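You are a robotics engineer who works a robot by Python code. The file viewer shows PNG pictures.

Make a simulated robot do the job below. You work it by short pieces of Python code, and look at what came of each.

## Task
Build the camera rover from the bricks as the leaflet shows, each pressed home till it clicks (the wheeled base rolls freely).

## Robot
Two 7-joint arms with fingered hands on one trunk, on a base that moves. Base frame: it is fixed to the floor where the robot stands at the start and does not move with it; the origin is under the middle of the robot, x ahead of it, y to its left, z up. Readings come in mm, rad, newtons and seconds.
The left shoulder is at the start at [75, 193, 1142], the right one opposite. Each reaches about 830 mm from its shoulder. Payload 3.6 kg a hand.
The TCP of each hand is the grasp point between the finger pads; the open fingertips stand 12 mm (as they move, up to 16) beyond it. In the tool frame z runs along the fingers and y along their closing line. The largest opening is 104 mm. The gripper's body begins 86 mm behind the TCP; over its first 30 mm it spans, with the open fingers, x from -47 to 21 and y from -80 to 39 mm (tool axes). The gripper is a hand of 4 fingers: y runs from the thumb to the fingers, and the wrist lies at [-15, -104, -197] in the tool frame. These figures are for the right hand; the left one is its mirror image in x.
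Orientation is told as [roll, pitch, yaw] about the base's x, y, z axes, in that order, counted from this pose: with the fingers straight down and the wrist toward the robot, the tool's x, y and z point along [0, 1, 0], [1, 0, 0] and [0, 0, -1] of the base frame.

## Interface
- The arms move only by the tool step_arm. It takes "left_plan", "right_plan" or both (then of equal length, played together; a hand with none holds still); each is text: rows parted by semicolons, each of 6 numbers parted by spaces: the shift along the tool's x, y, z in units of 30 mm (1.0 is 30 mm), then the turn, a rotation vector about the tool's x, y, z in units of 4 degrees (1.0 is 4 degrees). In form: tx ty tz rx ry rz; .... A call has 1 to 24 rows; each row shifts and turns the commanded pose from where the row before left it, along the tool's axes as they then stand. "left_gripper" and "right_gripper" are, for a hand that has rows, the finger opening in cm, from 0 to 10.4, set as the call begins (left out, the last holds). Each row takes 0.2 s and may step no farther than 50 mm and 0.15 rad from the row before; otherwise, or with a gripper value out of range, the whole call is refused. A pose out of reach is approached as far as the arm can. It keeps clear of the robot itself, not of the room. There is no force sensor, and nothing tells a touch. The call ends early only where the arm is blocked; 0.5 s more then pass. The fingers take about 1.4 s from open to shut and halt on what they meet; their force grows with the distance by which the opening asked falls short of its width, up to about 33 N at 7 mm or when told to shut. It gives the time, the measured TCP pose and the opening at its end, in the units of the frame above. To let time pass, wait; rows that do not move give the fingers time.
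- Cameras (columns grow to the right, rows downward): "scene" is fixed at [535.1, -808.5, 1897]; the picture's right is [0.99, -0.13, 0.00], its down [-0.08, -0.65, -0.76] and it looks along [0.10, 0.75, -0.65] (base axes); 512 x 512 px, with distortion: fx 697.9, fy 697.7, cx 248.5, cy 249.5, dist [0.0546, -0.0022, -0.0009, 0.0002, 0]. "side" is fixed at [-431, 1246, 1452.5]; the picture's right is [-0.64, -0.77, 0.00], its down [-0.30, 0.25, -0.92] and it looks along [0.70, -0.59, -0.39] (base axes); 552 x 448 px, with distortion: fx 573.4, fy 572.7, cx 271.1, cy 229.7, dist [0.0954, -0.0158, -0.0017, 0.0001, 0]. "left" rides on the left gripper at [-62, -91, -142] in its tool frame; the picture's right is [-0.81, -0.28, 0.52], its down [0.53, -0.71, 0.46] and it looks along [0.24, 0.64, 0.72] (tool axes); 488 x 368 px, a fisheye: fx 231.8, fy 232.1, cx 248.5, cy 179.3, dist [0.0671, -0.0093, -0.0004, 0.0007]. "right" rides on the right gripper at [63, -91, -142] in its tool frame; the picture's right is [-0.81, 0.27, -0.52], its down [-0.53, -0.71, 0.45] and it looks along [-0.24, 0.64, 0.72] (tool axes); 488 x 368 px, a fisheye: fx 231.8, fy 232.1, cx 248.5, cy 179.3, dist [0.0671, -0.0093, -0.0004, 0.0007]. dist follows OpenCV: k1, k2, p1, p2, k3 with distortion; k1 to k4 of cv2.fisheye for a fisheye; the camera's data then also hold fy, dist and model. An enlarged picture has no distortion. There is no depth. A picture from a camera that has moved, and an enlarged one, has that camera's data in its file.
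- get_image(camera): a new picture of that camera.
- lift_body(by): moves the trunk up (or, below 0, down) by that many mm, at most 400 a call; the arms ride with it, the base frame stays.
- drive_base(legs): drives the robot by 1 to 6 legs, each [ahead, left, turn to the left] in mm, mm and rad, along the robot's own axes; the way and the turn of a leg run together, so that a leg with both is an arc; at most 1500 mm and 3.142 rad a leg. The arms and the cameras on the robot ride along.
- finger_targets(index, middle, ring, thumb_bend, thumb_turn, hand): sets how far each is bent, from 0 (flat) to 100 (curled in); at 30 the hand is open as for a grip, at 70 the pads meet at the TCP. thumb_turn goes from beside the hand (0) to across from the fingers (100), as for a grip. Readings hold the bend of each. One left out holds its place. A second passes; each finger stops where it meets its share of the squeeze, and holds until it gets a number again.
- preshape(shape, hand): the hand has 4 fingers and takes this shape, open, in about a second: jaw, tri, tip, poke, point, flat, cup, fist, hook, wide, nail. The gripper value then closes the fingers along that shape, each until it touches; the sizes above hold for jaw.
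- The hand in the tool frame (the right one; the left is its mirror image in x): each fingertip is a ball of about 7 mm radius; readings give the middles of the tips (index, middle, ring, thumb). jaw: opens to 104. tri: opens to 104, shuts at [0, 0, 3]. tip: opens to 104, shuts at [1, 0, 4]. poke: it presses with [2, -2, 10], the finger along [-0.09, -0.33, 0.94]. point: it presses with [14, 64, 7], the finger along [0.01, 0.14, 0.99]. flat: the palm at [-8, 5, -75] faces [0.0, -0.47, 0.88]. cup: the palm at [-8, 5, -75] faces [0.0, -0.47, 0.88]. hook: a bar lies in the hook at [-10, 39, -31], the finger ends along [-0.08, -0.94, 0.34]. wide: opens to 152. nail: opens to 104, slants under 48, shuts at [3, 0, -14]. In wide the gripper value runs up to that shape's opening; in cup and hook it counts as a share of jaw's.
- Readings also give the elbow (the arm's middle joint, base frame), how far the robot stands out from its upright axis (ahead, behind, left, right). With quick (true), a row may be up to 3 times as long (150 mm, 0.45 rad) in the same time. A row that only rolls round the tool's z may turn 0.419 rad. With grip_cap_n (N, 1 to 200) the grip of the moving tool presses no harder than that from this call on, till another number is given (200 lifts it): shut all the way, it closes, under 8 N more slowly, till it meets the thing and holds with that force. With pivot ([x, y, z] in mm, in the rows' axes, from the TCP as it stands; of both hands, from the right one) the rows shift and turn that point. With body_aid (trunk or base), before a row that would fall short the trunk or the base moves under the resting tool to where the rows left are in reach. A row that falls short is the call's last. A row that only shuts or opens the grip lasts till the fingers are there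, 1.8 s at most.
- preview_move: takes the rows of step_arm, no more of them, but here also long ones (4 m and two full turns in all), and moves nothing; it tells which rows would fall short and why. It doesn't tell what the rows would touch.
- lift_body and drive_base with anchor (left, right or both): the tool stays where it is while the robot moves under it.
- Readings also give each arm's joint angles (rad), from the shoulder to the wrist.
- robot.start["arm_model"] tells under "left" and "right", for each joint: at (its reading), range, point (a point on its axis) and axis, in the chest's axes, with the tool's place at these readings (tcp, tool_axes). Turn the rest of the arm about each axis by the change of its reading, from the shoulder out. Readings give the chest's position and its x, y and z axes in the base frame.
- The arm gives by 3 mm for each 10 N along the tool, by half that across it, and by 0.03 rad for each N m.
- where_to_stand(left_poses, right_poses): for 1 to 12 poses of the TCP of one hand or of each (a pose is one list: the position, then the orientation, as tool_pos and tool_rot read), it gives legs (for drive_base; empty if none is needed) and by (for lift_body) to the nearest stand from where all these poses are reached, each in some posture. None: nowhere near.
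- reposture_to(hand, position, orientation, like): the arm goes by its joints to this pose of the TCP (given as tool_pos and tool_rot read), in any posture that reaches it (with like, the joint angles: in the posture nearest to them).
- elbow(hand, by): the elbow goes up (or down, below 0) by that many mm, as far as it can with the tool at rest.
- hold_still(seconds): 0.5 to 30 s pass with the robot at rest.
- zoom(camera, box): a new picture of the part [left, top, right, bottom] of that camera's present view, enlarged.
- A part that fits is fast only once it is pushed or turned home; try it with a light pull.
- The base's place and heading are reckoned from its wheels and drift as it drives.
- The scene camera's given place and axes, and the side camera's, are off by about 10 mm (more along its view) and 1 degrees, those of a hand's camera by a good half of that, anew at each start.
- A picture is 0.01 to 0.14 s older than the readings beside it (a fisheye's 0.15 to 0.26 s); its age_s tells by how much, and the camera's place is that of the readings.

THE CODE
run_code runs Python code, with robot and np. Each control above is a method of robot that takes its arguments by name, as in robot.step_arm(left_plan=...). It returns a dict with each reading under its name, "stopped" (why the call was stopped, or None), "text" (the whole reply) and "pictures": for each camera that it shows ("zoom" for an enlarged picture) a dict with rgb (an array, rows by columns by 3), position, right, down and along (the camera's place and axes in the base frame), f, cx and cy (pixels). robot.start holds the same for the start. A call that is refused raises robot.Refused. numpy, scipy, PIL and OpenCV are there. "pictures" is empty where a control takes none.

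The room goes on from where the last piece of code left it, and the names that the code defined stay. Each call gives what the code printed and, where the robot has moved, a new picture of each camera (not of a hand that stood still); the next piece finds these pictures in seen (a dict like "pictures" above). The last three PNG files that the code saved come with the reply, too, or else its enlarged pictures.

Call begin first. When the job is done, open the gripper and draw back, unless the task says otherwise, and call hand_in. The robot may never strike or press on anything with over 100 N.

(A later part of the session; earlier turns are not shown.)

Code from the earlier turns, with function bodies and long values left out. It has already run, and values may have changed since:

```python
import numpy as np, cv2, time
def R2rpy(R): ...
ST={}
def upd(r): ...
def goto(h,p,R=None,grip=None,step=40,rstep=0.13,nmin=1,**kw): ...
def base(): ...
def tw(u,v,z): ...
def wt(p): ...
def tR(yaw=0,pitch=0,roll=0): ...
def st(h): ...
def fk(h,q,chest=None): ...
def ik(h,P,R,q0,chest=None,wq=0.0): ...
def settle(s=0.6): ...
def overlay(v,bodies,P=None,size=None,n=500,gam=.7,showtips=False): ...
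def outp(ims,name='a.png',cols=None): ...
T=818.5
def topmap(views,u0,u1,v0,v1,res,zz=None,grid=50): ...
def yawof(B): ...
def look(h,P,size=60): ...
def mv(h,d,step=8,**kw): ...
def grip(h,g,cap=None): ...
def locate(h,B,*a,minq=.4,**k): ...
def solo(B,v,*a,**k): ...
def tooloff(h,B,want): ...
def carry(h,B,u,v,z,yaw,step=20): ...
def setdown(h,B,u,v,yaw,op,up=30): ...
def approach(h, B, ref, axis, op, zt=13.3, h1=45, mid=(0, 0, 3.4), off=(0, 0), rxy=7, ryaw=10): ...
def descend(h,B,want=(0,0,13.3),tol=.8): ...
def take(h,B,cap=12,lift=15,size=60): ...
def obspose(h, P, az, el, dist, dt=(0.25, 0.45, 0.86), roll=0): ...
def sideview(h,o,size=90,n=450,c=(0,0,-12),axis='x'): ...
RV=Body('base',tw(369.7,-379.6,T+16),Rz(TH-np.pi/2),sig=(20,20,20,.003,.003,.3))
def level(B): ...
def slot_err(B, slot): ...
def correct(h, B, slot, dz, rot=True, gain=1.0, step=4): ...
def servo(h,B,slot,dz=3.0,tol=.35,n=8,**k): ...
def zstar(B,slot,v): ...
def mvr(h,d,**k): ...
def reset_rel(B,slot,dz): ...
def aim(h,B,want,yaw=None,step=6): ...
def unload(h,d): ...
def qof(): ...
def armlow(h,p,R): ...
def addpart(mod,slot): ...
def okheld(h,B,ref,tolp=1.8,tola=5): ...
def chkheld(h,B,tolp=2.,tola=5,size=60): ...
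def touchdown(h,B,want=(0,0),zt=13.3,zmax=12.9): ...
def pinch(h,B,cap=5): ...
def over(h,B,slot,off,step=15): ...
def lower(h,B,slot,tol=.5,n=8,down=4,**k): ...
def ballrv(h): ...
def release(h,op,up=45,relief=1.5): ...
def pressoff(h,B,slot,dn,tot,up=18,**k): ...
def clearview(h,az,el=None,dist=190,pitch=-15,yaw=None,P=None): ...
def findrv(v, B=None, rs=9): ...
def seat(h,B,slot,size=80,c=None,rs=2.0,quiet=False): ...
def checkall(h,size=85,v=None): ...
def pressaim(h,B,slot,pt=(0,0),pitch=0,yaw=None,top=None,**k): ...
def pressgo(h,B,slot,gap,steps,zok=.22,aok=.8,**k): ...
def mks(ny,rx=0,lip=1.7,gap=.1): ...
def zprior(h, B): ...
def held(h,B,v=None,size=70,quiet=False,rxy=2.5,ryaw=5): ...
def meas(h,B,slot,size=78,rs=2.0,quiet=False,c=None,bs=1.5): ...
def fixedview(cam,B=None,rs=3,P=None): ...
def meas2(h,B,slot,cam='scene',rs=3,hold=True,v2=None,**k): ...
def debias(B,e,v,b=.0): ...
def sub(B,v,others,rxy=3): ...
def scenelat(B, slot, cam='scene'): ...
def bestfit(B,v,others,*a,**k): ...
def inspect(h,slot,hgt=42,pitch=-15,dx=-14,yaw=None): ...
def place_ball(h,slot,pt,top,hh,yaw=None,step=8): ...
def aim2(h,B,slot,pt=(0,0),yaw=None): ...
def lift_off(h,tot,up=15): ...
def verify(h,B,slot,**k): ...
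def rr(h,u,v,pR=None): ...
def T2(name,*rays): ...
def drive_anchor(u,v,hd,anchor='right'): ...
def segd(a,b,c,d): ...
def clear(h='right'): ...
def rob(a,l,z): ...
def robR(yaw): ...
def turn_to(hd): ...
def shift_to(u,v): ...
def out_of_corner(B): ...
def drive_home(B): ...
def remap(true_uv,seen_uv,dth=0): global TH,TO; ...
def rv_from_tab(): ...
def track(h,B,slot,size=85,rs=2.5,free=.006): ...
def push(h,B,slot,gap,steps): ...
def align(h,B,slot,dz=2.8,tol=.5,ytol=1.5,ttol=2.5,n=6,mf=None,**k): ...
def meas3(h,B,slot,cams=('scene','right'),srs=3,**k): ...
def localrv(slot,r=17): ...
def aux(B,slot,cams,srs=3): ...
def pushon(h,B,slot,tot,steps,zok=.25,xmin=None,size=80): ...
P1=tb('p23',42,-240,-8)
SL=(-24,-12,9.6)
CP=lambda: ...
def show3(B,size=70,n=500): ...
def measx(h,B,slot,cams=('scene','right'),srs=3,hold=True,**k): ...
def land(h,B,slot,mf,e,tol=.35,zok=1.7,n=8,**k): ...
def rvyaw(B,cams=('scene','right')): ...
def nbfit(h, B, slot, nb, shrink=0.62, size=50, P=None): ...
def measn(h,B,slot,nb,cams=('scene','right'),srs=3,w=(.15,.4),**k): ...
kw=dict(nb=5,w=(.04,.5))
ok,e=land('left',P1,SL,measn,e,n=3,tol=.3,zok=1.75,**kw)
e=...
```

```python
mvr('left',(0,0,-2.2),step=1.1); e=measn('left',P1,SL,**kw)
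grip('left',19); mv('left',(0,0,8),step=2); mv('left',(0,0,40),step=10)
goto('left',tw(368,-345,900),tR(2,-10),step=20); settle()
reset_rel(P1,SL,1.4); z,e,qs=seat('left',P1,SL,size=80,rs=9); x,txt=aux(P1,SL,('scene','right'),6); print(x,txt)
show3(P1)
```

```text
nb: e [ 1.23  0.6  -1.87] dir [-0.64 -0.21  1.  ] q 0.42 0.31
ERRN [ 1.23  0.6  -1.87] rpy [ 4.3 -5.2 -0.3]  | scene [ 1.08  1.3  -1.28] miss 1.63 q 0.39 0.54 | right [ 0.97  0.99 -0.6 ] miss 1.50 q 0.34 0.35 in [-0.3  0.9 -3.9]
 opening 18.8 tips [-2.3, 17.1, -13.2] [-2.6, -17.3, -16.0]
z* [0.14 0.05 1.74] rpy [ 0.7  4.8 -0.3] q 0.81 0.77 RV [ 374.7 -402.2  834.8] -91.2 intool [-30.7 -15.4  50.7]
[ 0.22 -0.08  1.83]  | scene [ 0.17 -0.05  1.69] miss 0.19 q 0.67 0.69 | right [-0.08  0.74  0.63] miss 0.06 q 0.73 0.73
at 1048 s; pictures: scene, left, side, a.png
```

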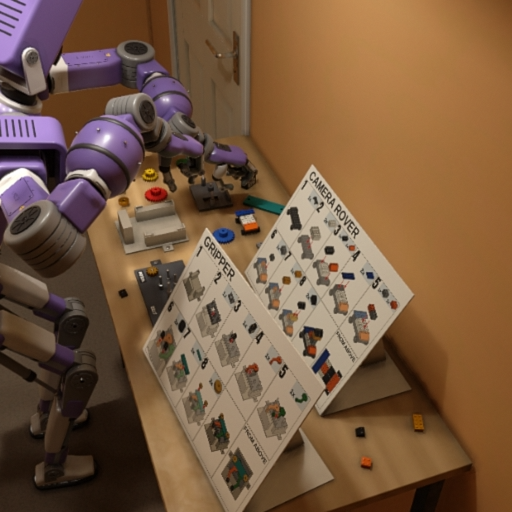

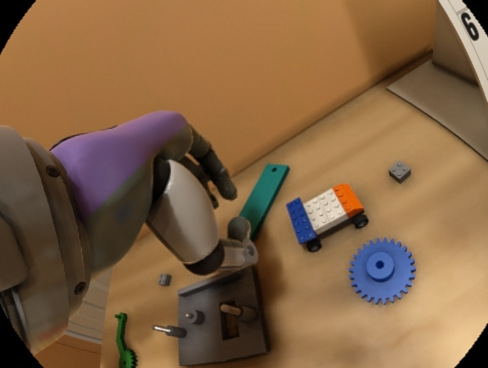

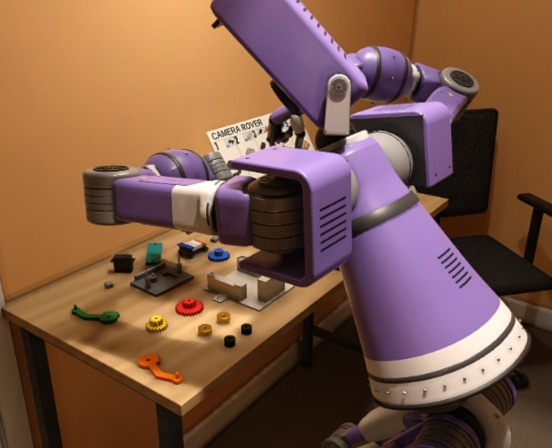

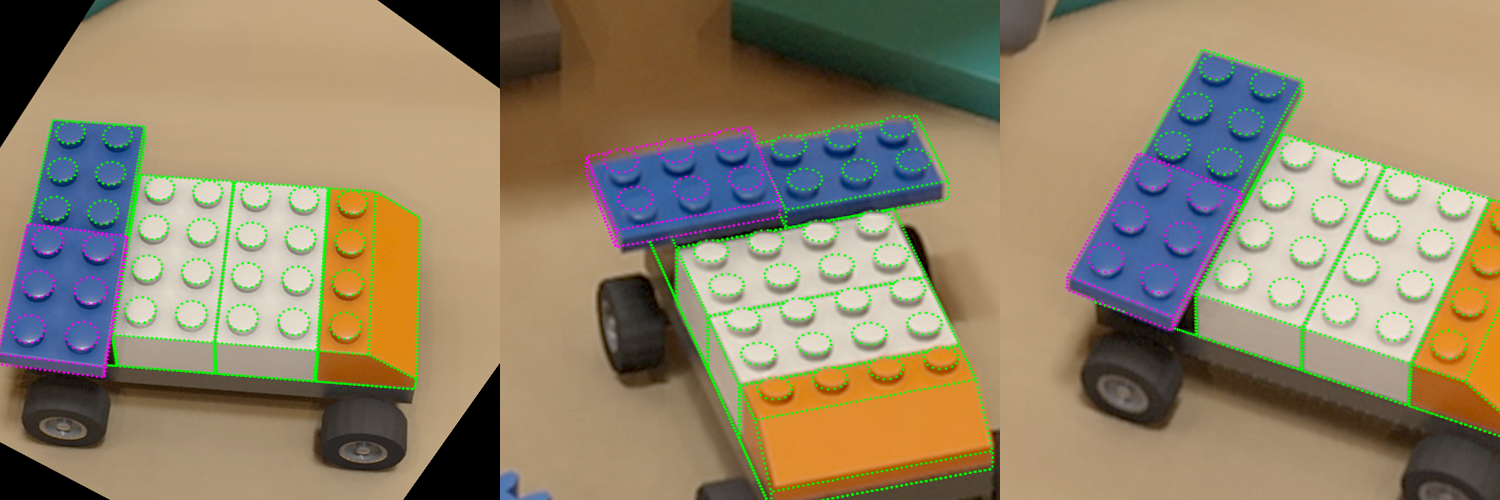

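```python
upd(robot.preshape(shape='tip',hand='left')); grip('left',0,5)
z,e,qs=seat('left',P1,SL,size=80,rs=2)
gap=aim2('left',P1,SL,(1.8,6.0)); print(gap,ST['left_fingertips'])
outp([overlay(LV,[RV,P1],n=600,gam=.55),look('right',P1.p,70).virt(P1.p,60,600,.55).rgb])
```

```text
opening 0.1 tips [-2.2, 2.2, 4.5] [-0.1, -9.0, 3.0]
z* [0.12 0.04 1.75] rpy [ 0.6  4.8 -0.3] q 0.80 0.74 RV [ 374.8 -402.3  834.9] -91.1 intool [-30.9 -15.4  50.6]
ball [ 1.92  5.55 11.39] q 0.77
2.0858793533506237 [[-2.1, 2.8, 4.5], [8.3, -3.5, -56.6], [24.6, -5.3, -63.3], [-0.1, -8.8, 2.9]]
at 1057 s; pictures: scene, left, side, a.png
```

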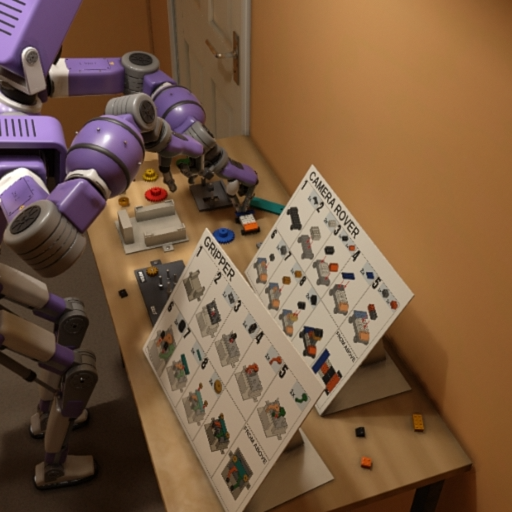

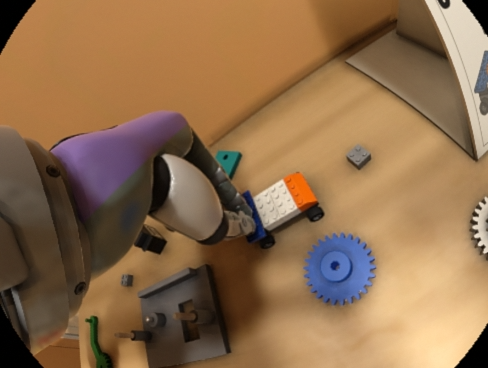

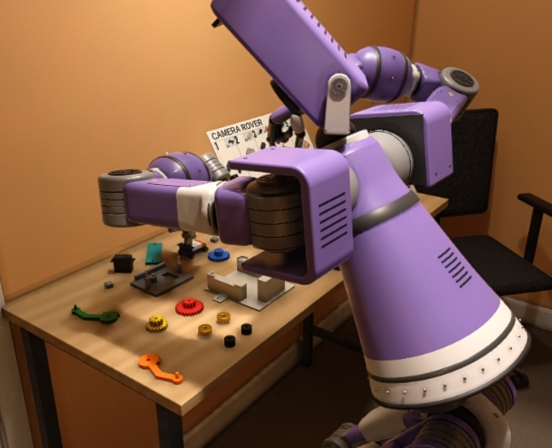

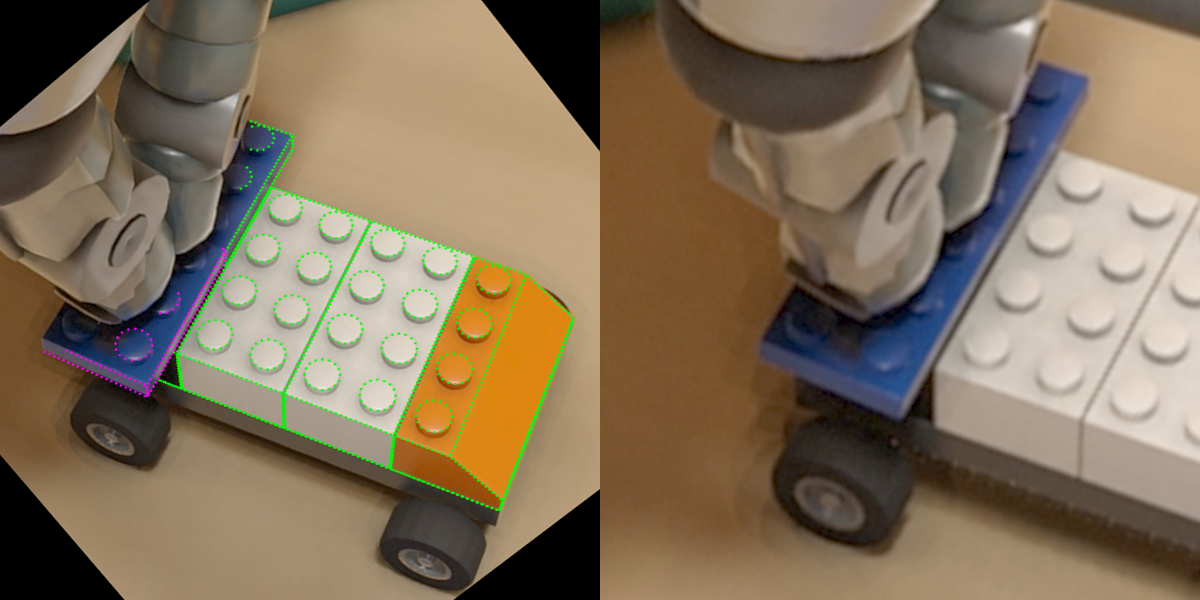

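```python
mvr('left',(.4,1.5,0.3)); track('left',P1,SL); b=ballrv('left'); print(b-SL,ST['left_fingertips'])
gap=b[2]-(9.6+3.2+1.6)-9.3
mv('left',(0,0,-gap),step=2)
tot=pushon('left',P1,SL,0,[1.5,2,2.5],xmin=-22.8)
outp([overlay(LV,[RV,P1],n=600,gam=.55),look('right',P1.p,70).virt(P1.p,60,600,.55).rgb])
```

```text
[ 2.15  7.35 17.46] [[-2.1, 2.8, 4.5], [8.3, -3.5, -56.6], [24.6, -5.3, -63.3], [-0.1, -8.8, 2.9]]
1.5 ball [ 2.4  8.  13.3] q 0.74 tilt 0.8 [-2.5, 2.3, 4.4] [1.3, -9.3, 3.4]
z* [-0.1  -0.08  1.27] rpy [4.8 0.9 0.1] q 0.83 0.92 RV [ 373.3 -401.   835. ] -91.1 intool [ 1.9 -7.7 15.4]
3.5 ball [ 3.   7.5 12.9] q 0.78 tilt 0.6 [-2.3, 3.5, 4.4] [0.8, -8.3, 2.0]
z* [0.25 0.18 0.6 ] rpy [ 4.2 -0.6 -1.6] q 0.83 0.73 RV [ 373.8 -401.7  835.7] -91.1 intool [ 1.4 -7.8 14.3]
6.0 ball [ 2.8  7.6 12.4] q 0.79 tilt 0.4 [-1.4, 2.6, 4.6] [0.8, -8.3, 2.0]
z* [0.28 0.2  0.61] rpy [ 4.5 -0.6 -1.6] q 0.82 0.73 RV [ 373.9 -402.3  835.6] -91.3 intool [ 1.2 -7.7 14.1]
at 1064 s; pictures: scene, left, side, a.png
```

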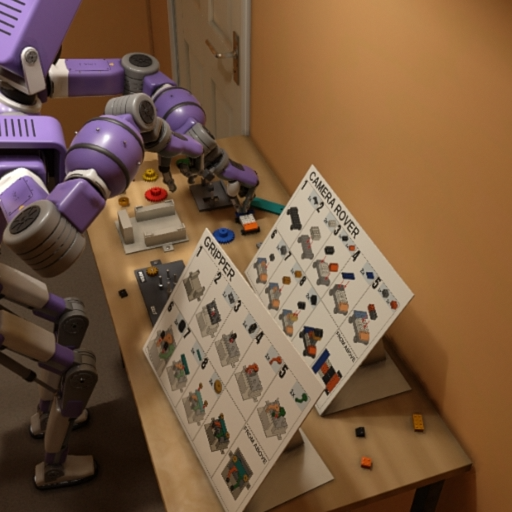

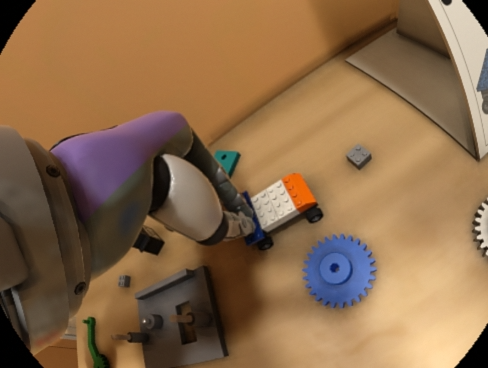

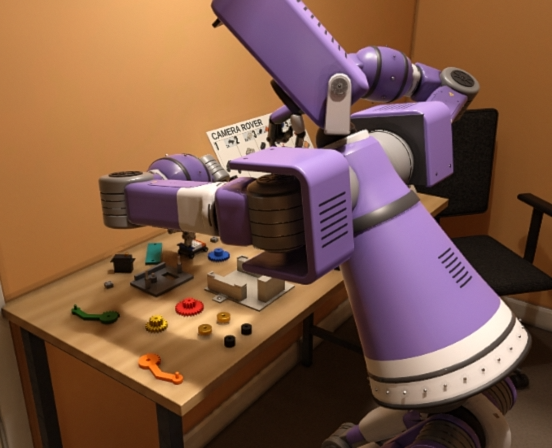

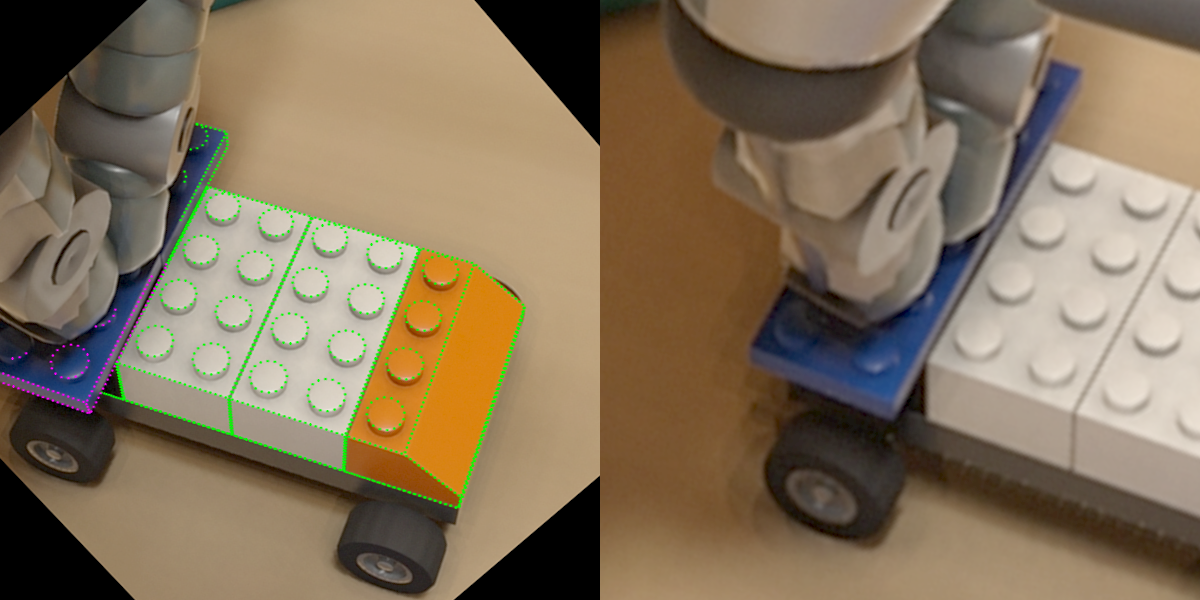

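```python
lift_off('left',tot,up=8)
z,e,qs=seat('left',P1,SL,size=80,rs=3)
gap=aim2('left',P1,SL,(2.8,11.0)); print(gap,ST['left_fingertips'])
mv('left',(0,0,-gap),step=2)
tot=pushon('left',P1,SL,0,[2,2,2.5],xmin=-22.6,zok=-5)
outp([overlay(LV,[RV,P1],n=600,gam=.55),look('right',P1.p,70).virt(P1.p,60,600,.55).rgb])
```

```text
z* [0.15 0.11 0.43] rpy [ 4.4 -0.6 -1.3] q 0.80 0.83 RV [ 374.6 -401.2  834.2] -91.1 intool [ 3.1 -7.1 28.3]
ball [ 3.13 10.91 12.17] q 0.77
2.8729430051259186 [[-2.0, 3.3, 3.9], [8.7, -2.9, -57.1], [25.1, -4.7, -63.0], [0.1, -7.8, 3.0]]
2 ball [ 3.2 11.  14.1] q 0.77 tilt 0.5 [-2.0, 3.3, 3.9] [0.1, -7.8, 3.0]
z* [0.22 0.17 0.42] rpy [ 4.6 -0.8 -1.6] q 0.84 0.76 RV [ 373.3 -400.9  833.4] -91.3 intool [  1.8 -11.1  15.9]
4 ball [ 3.2 11.  14. ] q 0.77 tilt 0.4 [-2.0, 3.3, 3.9] [0.1, -7.8, 3.0]
z* [0.18 0.14 0.34] rpy [ 4.3 -0.8 -1.5] q 0.83 0.78 RV [ 373.4 -400.7  833.4] -91.2 intool [  1.8 -11.1  16. ]
6.5 ball [ 3.4 10.5 14. ] q 0.78 tilt 0.5 [-2.0, 3.3, 3.9] [0.1, -7.8, 3.0]
z* [0.14 0.1  0.14] rpy [ 4.  -1.2 -1.5] q 0.83 0.80 RV [ 374.4 -402.1  835. ] -91.2 intool [  2.1 -10.7  16.2]
at 1076 s; pictures: scene, left, side, a.png
```

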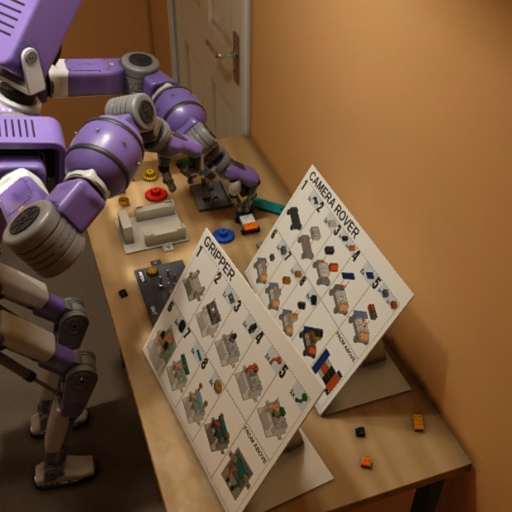

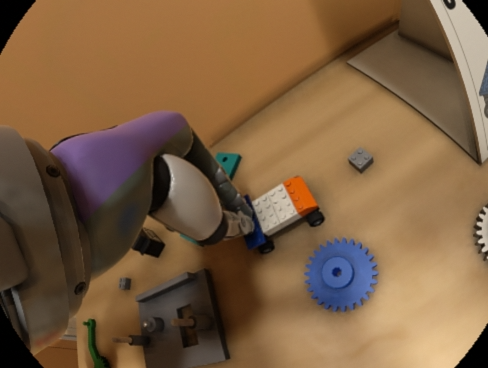

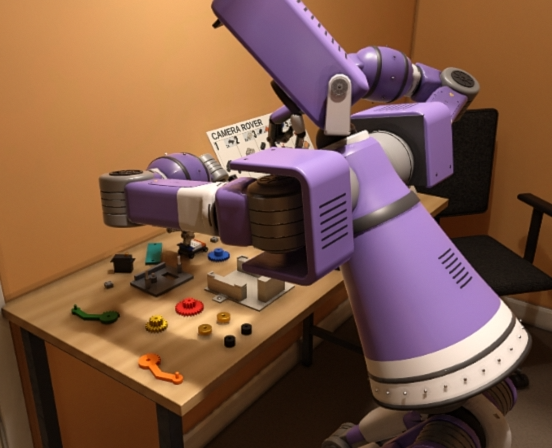

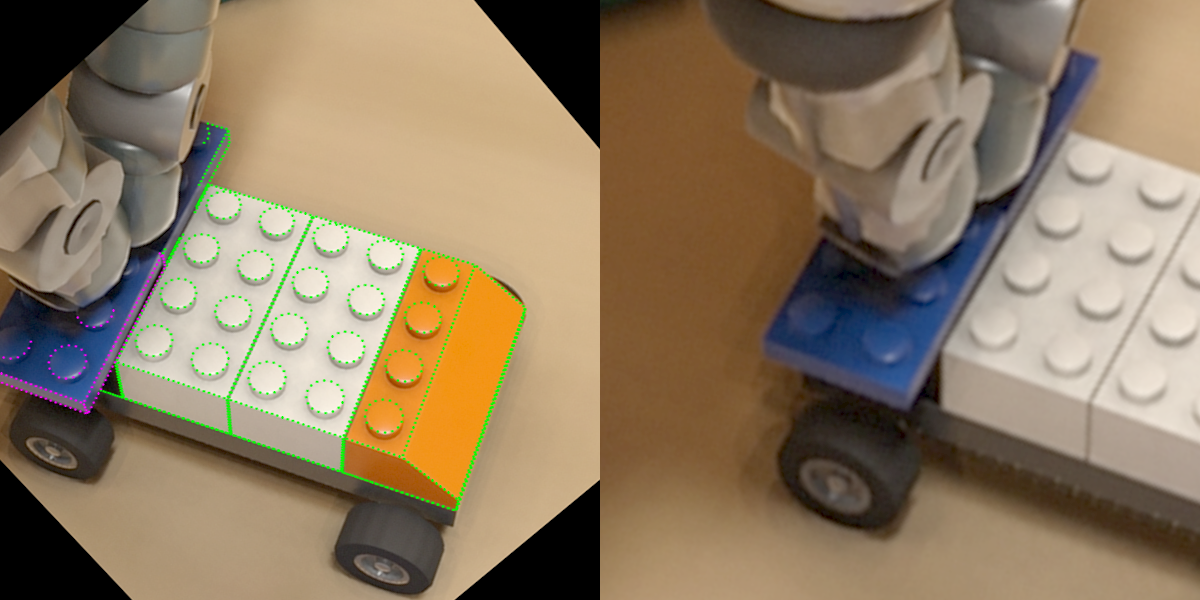

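```python
tot=pushon('left',P1,SL,tot,[2,2,2],xmin=-22.6,zok=-5)
outp([overlay(LV,[RV,P1],n=600,gam=.55),look('right',P1.p,70).virt(P1.p,60,600,.55).rgb])
```

```text
8.5 ball [ 3.4 11.  13.7] q 0.78 tilt 0.5 [-2.0, 3.3, 3.9] [0.1, -7.8, 3.0]
z* [0.16 0.12 0.13] rpy [ 4.1 -2.  -1.6] q 0.82 0.79 RV [ 373.6 -402.6  834.7] -91.3 intool [  2. -11.  16.]
10.5 ball [ 3.5 10.9 13.4] q 0.80 tilt 0.4 [-2.0, 3.3, 3.9] [2.5, -7.4, 2.3]
z* [ 0.01  0.01 -0.02] rpy [-0.1 -0.9 -0.5] q 0.83 0.81 RV [ 373.8 -402.3  834.6] -91.3 intool [  2.6 -10.7  16.6]
12.5 ball [ 3.4 10.9 13.3] q 0.82 tilt 0.4 [-2.0, 3.3, 3.9] [2.5, -7.4, 2.3]
z* [-0.12 -0.09  0.03] rpy [-0.2  0.4  0.2] q 0.83 0.84 RV [ 373.7 -402.4  834.5] -91.4 intool [  3.1 -10.4  17.3]
at 1079 s; pictures: scene, side, a.png
```

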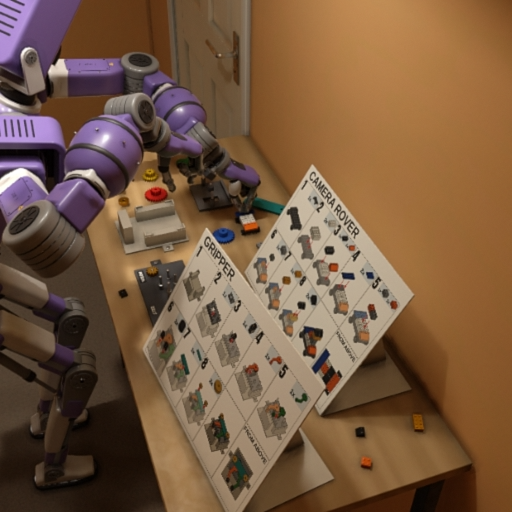

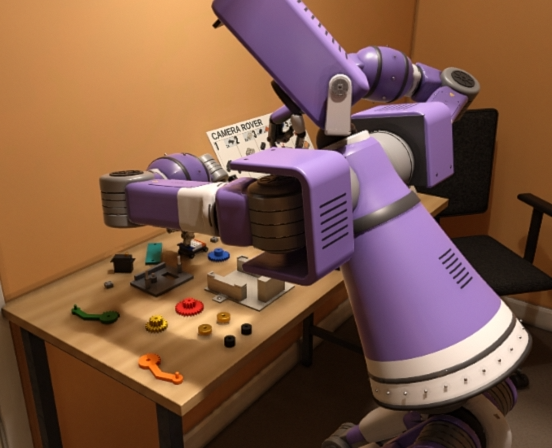

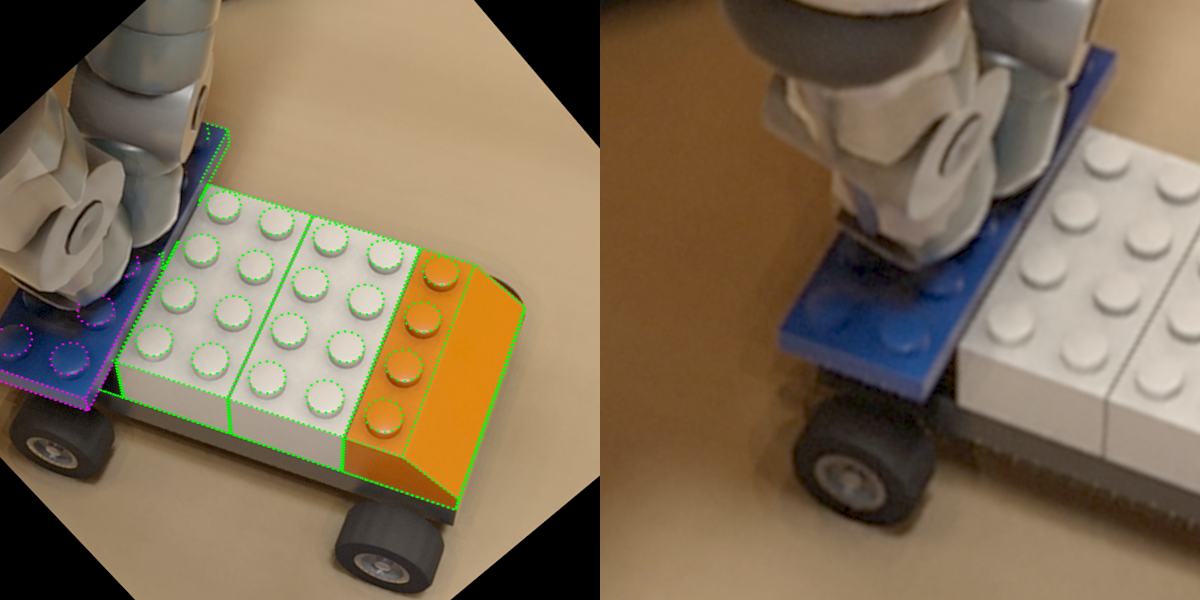

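```python
lift_off('left',tot)
inspect('left',SL,hgt=35,dx=-22); addpart('p23',SL)
Bs=checkall('left',size=90); print(wt(RV.p),yawof(RV))
outp([overlay(LV,[RV],n=700,gam=.55),LV.virt(RV.p+RV.R@np.array([-24,0,11]),55,700,.5).rgb])
```

```text
base [0. 0. 0.] z* [-0.   -0.   -0.02] rpy [ 0.   0.  -0.1] (np.int64(59), 59)
  b24 [-8.  0.  0.] z* [-0.07 -0.01  0.09] rpy [ 0.2 -0.2  0. ] (np.int64(247), 293)
  b24 [8. 0. 0.] z* [0.16 0.01 0.12] rpy [ 0.3 -0.1  0. ] (np.int64(285), 340)
  s24 [24.  0.  0.] z* [-0.02  0.   -0.02] rpy [-0.  -0.2  0.1] (np.int64(237), 297)
  b24 [-24.   0.   0.] z* [ 0.05  0.02 -0.43] rpy [0.1 0.3 0. ] (np.int64(52), 53)
  p23 [-24.   12.    9.6] z* [-0.   -0.   -0.02] rpy [-0.7 -0.4 -0.1] (np.int64(231), 281)
  p23 [-24.  -12.    9.6] z* [-0.02 -0.01 -0.05] rpy [-0.1 -0.5 -0.1] (np.int64(259), 306)
[ 373.85 -401.34  835.55] -91.4120019066613
at 1087 s; pictures: scene, left, side, a.png
```

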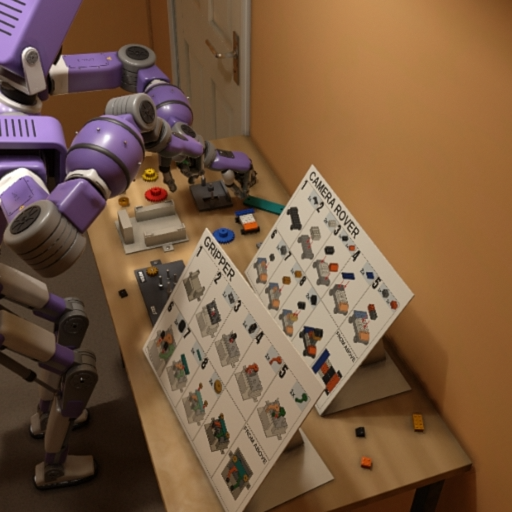

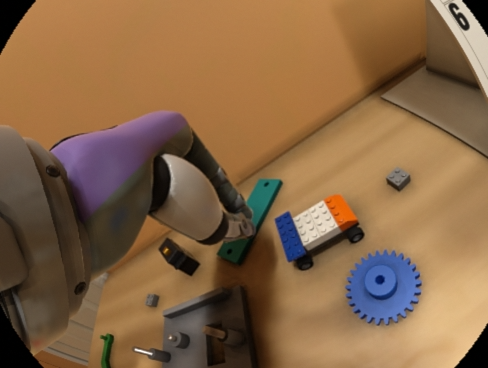

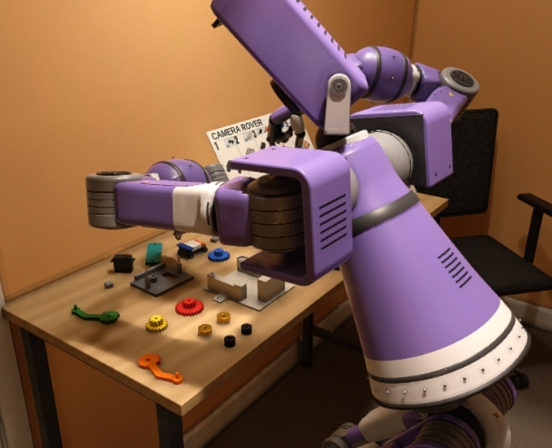

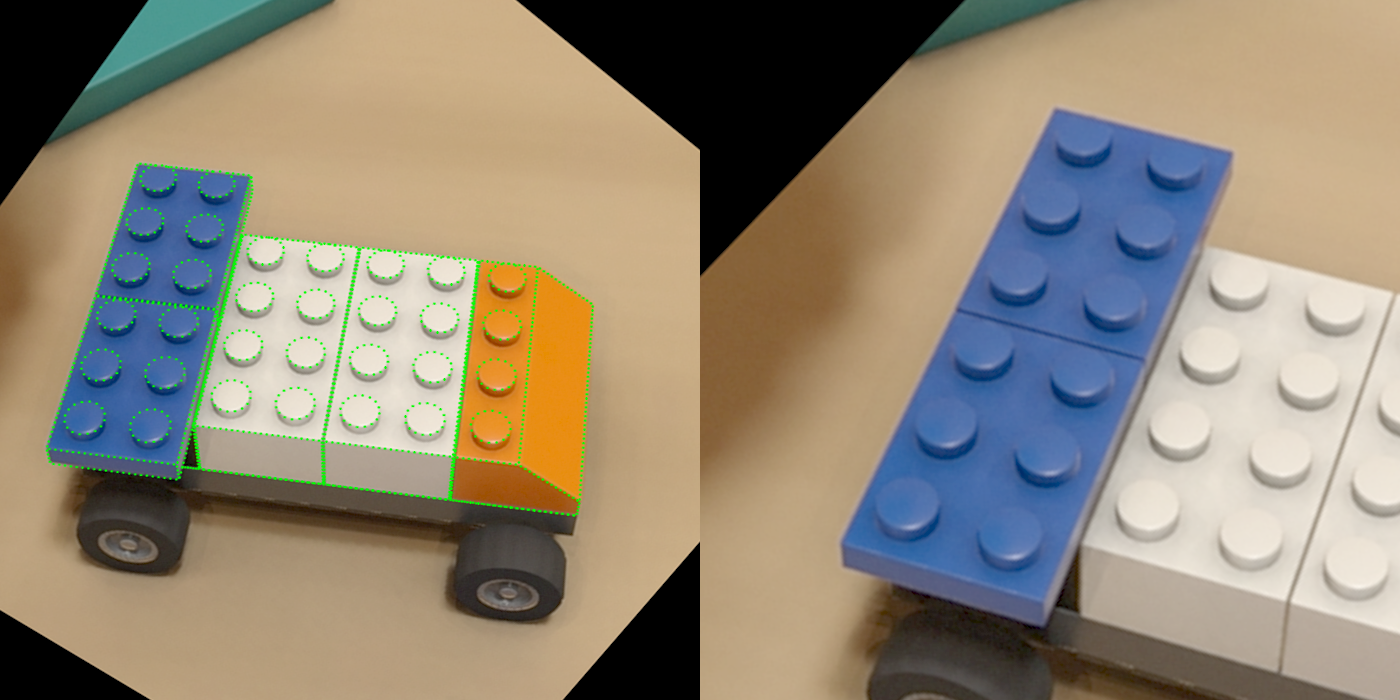

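```python
RVtab=(wt(RV.p),yawof(RV))
goto('left',tw(360,-330,960),tR(0),step=25); goto('left',tw(245,-100,1080),tR(0),step=30); settle(.5); st('left')
shift_to(-470,-330); settle(.5); st('right')
upd(robot.elbow(hand='right',by=-80)); st('right'); base()
```

```text
left tab [ 243.28  -99.68 1078.8 ] ypr [0.25 0.23 0.11] open 0.1 elb [  31.1   166.04 1187.  ] q [2.389, 1.175, -1.332, 2.346, 1.407, -1.616, 1.168]
robot [-474. -335.    0.] -0.6
right tab [ -93.9  -567.01 1080.6 ] ypr [19.79 -0.11 -0.06] open 25.6 elb [-369.57 -830.94 1205.9 ] q [0.351, 1.737, 0.702, 2.409, 1.707, -1.246, 0.63]
right tab [ -92.89 -567.6  1082.3 ] ypr [19.73 -0.23  0.  ] open 25.6 elb [-342.02 -830.33 1165.5 ] q [-0.761, 1.691, 1.897, 2.403, 1.662, -1.421, 0.649]
base [-164.5, 446.5, 0.168] chest [-105.0, 460.6, 1146.9] travel [-370.0, 166.0] out [474.0, 267.0, 534.0, 566.0]
at 1099 s; pictures: scene, right, left, side
```

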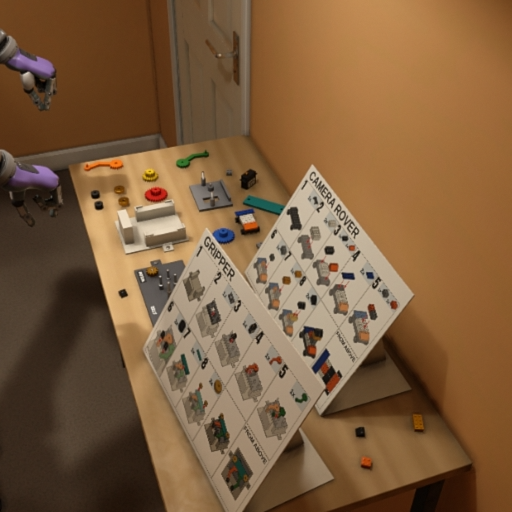

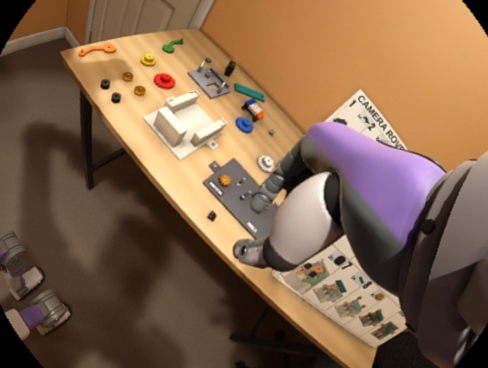

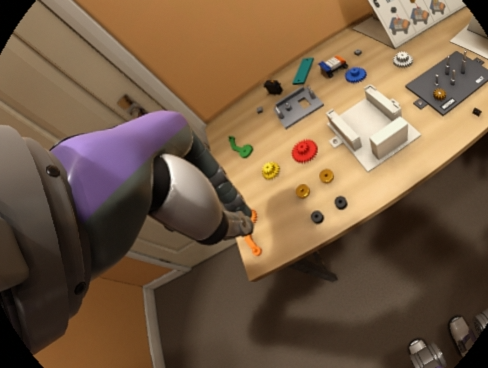

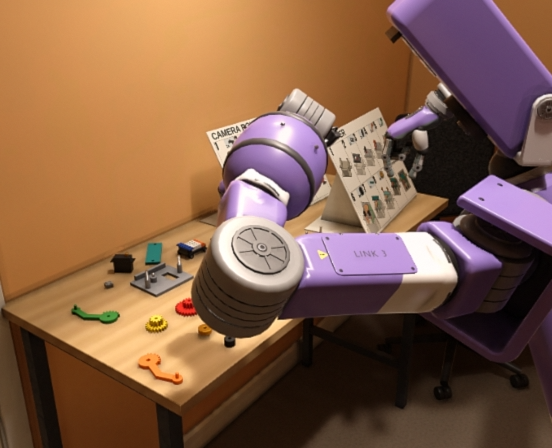

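```python
P,R=tw(30,-540,1080),tR(10); q,e=ik('right',P,R,np.array([1.8,.8,-1.2,2.0,1.0,-1.5,1.0]),wq=.3); print(q.round(2),e,wt(fk('right',q)[2][3]))
try:
    upd(robot.reposture_to(hand='right',position=[float(x) for x in P],orientation=[float(x) for x in R2rpy(R)],like=[float(x) for x in q]))
except robot.Refused as ex: print('refused',ex)
settle(); st('right'); base()
```

```text
[ 2.02  1.02 -0.97  2.06  1.31 -1.61  0.76] 0.00038037546880127256 [-216.33 -780.17 1137.73]
right tab [  29.9  -539.77 1080.5 ] ypr [ 9.94 -0.06 -0.11] open 25.6 elb [-263.95 -783.45 1239.7 ] q [-0.257, 2.091, 1.18, 2.037, 1.566, -1.201, 0.813]
base [-164.5, 446.5, 0.168] chest [-104.0, 460.1, 1131.5] travel [-354.0, 182.0] out [551.0, 272.0, 533.0, 522.0]
at 1105 s; pictures: scene, right, side
```

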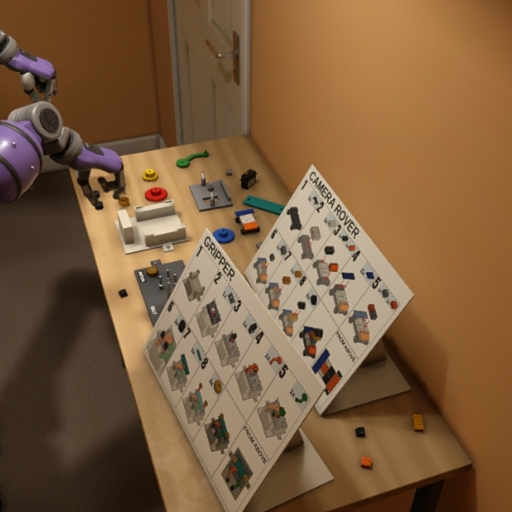

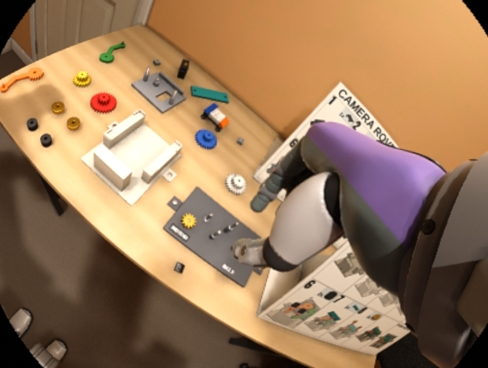

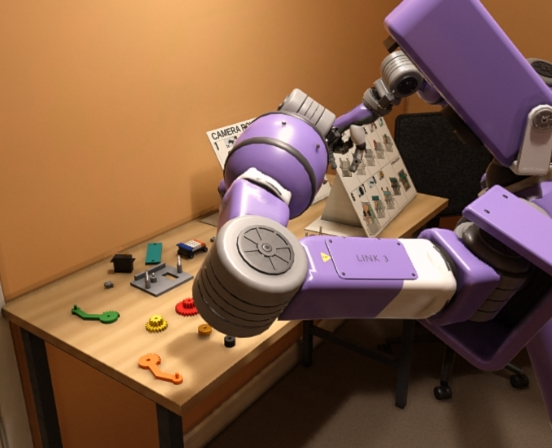

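```python
goto('right',tw(-20,-520,960),tR(0),step=25); settle(.5); st('right')
P,R=tw(-20,-510,950),tR(0); q,e=ik('right',P,R,np.array([1.8,.8,-1.2,2.0,1.0,-1.5,1.0]),wq=.3); print(q.round(2),e,wt(fk('right',q)[2][3]))
try:
    upd(robot.reposture_to(hand='right',position=[float(x) for x in P],orientation=[float(x) for x in R2rpy(R)],like=[float(x) for x in q]))
    print(ST['last']['text'][:300])
except robot.Refused as ex: print('refused',ex)
settle(); st('right'); base()
```

```text
right tab [ -20.74 -520.27  959.2 ] ypr [0.02 0.23 0.06] open 25.6 elb [-252.38 -789.7  1209.4 ] q [-0.422, 2.066, 1.012, 2.389, 1.11, -1.187, 1.398]
[ 1.79  1.06 -1.13  2.39  0.97 -1.58  1.21] 0.00045279951431135835 [-231.41 -786.38 1084.07]
time_s: 1111.5
left_tool_pos: [226.0, 724.8, 1079.4]
left_tool_rot: [0.004, 0.002, 0.189]
left_opening: 0.1
left_shape: tip
left_bend: [70.0, 100.0, 100.0, 70.0, 100.0]
left_fingertips: [[-2.7, 3.5, 4.0], [9.0, -3.0, -57.3], [25.1, -5.2, -64.3], [1.0, -6.0, 2.8]]
left_joint angles: [2.532, 1.173, -1
right tab [ -20.7 -509.4  950.4] ypr [-0.15  0.17 -0.06] open 25.6 elb [-229.87 -784.93 1074.  ] q [1.738, 1.042, -1.065, 2.393, 0.958, -1.618, 1.196]
base [-164.5, 446.5, 0.168] chest [-104.6, 460.6, 1137.2] travel [-362.0, 174.0] out [501.0, 271.0, 533.0, 519.0]
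at 1112 s; pictures: scene, right, side
```

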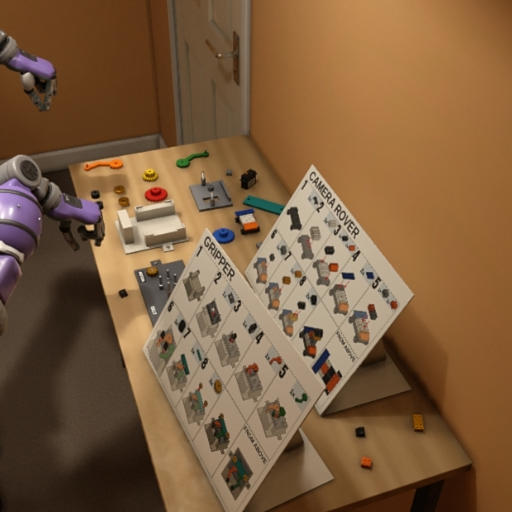

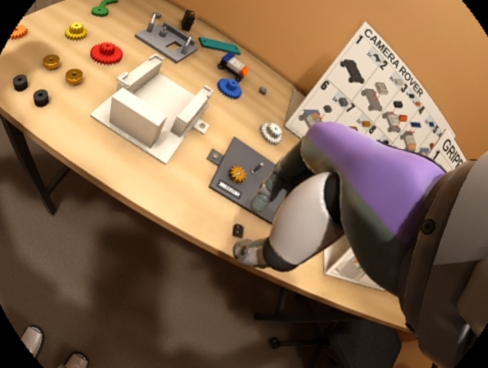

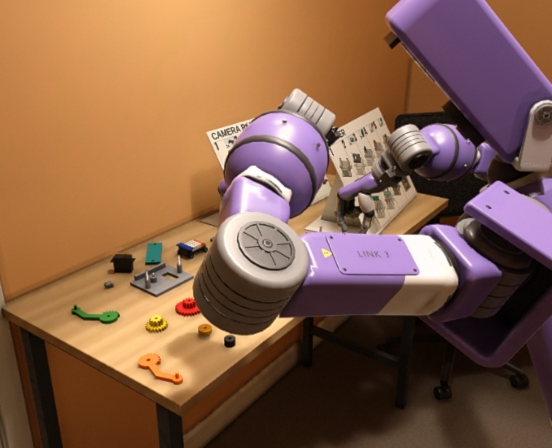

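```python
v=look('right',tw(27,-544,T+4),70); outp([topmap([v],-10,80,-600,-500,.2,grid=20),v.virt(v.P,60,450,.5).rgb])
goto('right',rob(440,-250,1160),robR(15),step=25); settle(.5); st('right')
shift_to(-470,-1000); settle(.5); base()
```

```text
right tab [ -37.29 -590.04 1160.2 ] ypr [14.41 -0.4   0.06] open 25.6 elb [-259.33 -801.76 1158.9 ] q [2.136, 1.147, -0.759, 2.054, 1.583, -1.782, 0.611]
robot [ -465. -1001.     0.] -1.0
base [-37.5, -206.5, 0.161] chest [18.9, -197.0, 1142.9] travel [-366.0, 171.0] out [485.0, 269.0, 533.0, 545.0]
at 1122 s; pictures: scene, right, left, side, a.png
```

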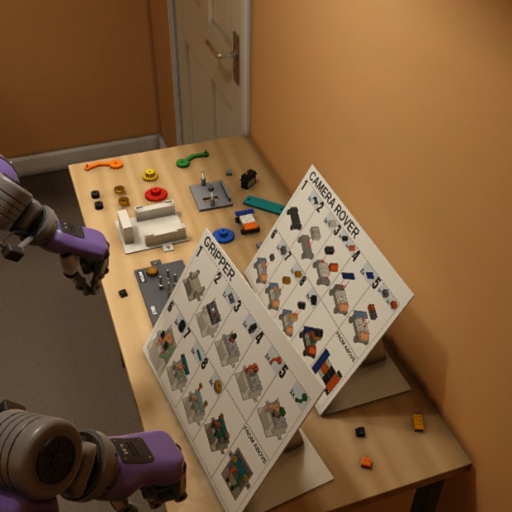

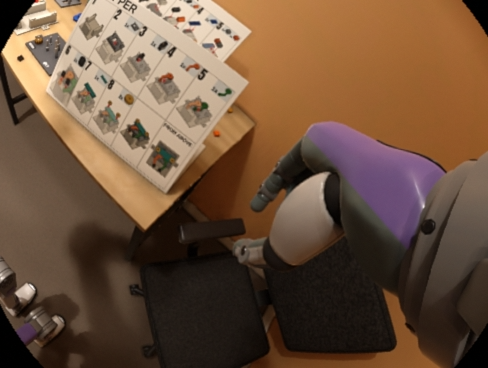

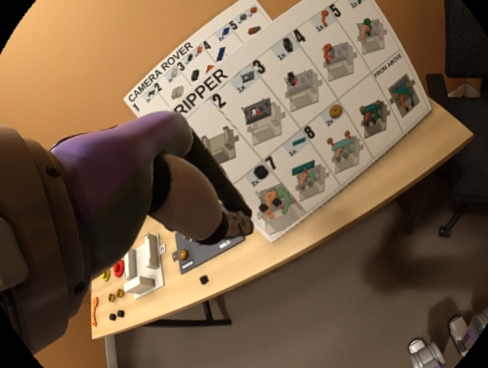

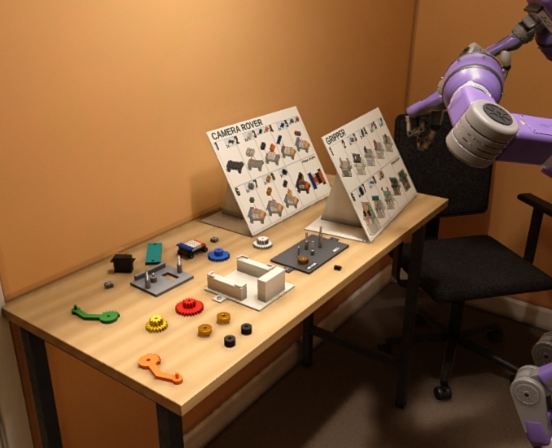

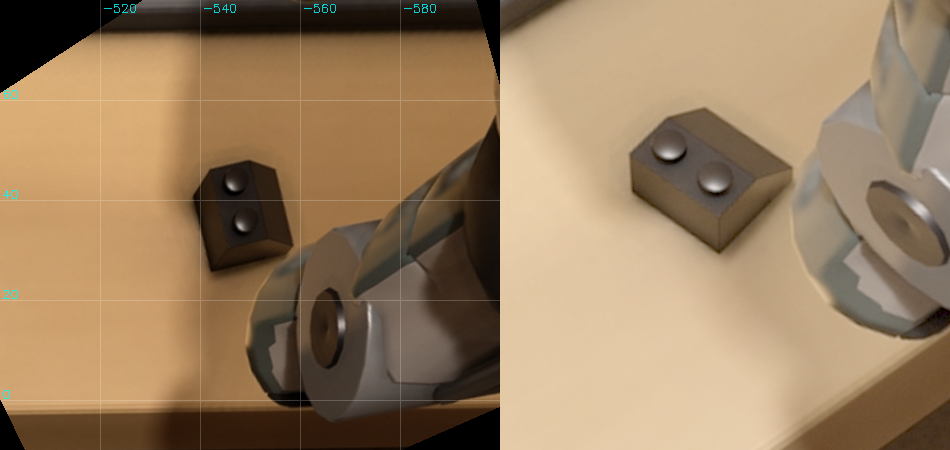

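```python
goto('right',rob(430,-270,1175),robR(15),step=25)
turn_to(40); shift_to(-360,-1170); settle(.5); st('right'); clear(); base()
```

```text
robot [ -362. -1169.     0.] 41.1
right tab [  142.7  -1082.44  1174.3 ] ypr [56.52 -0.06  0.29] open 25.6 elb [  110.25 -1382.14  1166.3 ] q [2.143, 1.178, -0.749, 2.018, 1.613, -1.796, 0.56]
  clear: upper 289 fore 262 wrist-hand 104 cam 287 | elbow [  111. -1382.  1167.] wrist [   98. -1178.  1372.]
base [94.2, -353.6, 0.896] chest [130.5, -305.7, 1149.4] travel [-372.0, 164.0] out [480.0, 267.0, 534.0, 549.0]
at 1128 s; pictures: scene, right, left, side
```

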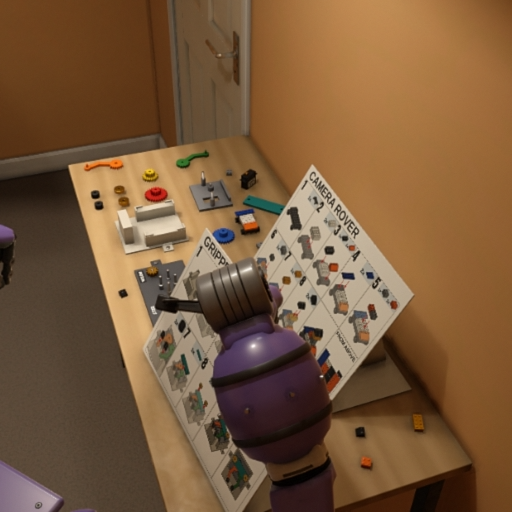

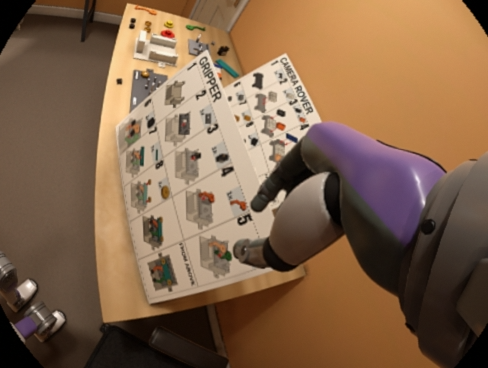

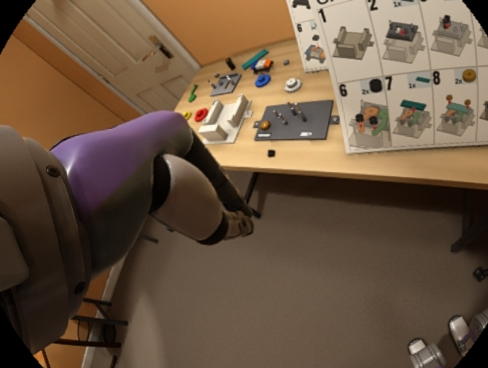

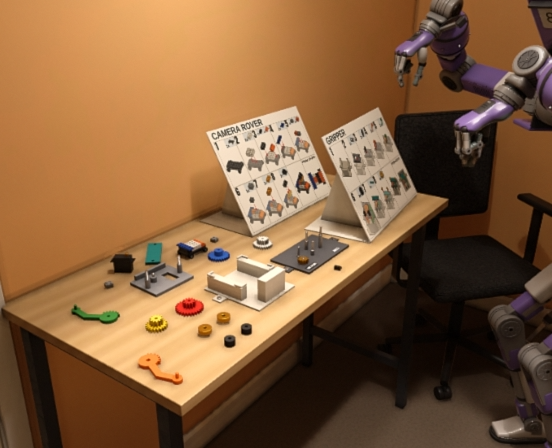

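```python
goto('right',tw(330,-1240,1150),tR(75),step=25); clear()
goto('right',tw(350,-1210,1060),tR(85),step=20); settle(); st('right'); clear()
vs=[look('right',tw(u,v,T),260) for u,v in[(200,-1100),(400,-1060)]]
outp([topmap(vs,0,540,-1250,-900,.6)])
```

```text
clear: upper 308 fore 299 wrist-hand 184 cam 283 | elbow [  101. -1403.  1162.] wrist [  317. -1346.  1346.]
right tab [  349.91 -1210.18  1061.1 ] ypr [84.82  0.11  0.29] open 25.6 elb [  107.92 -1391.68  1131.8 ] q [1.836, 1.211, -0.679, 1.049, 1.691, -1.707, -0.892]
  clear: upper 290 fore 258 wrist-hand 171 cam 223 | elbow [  107. -1391.  1133.] wrist [  356. -1314.  1259.]
at 1132 s; pictures: scene, right, side, a.png
```

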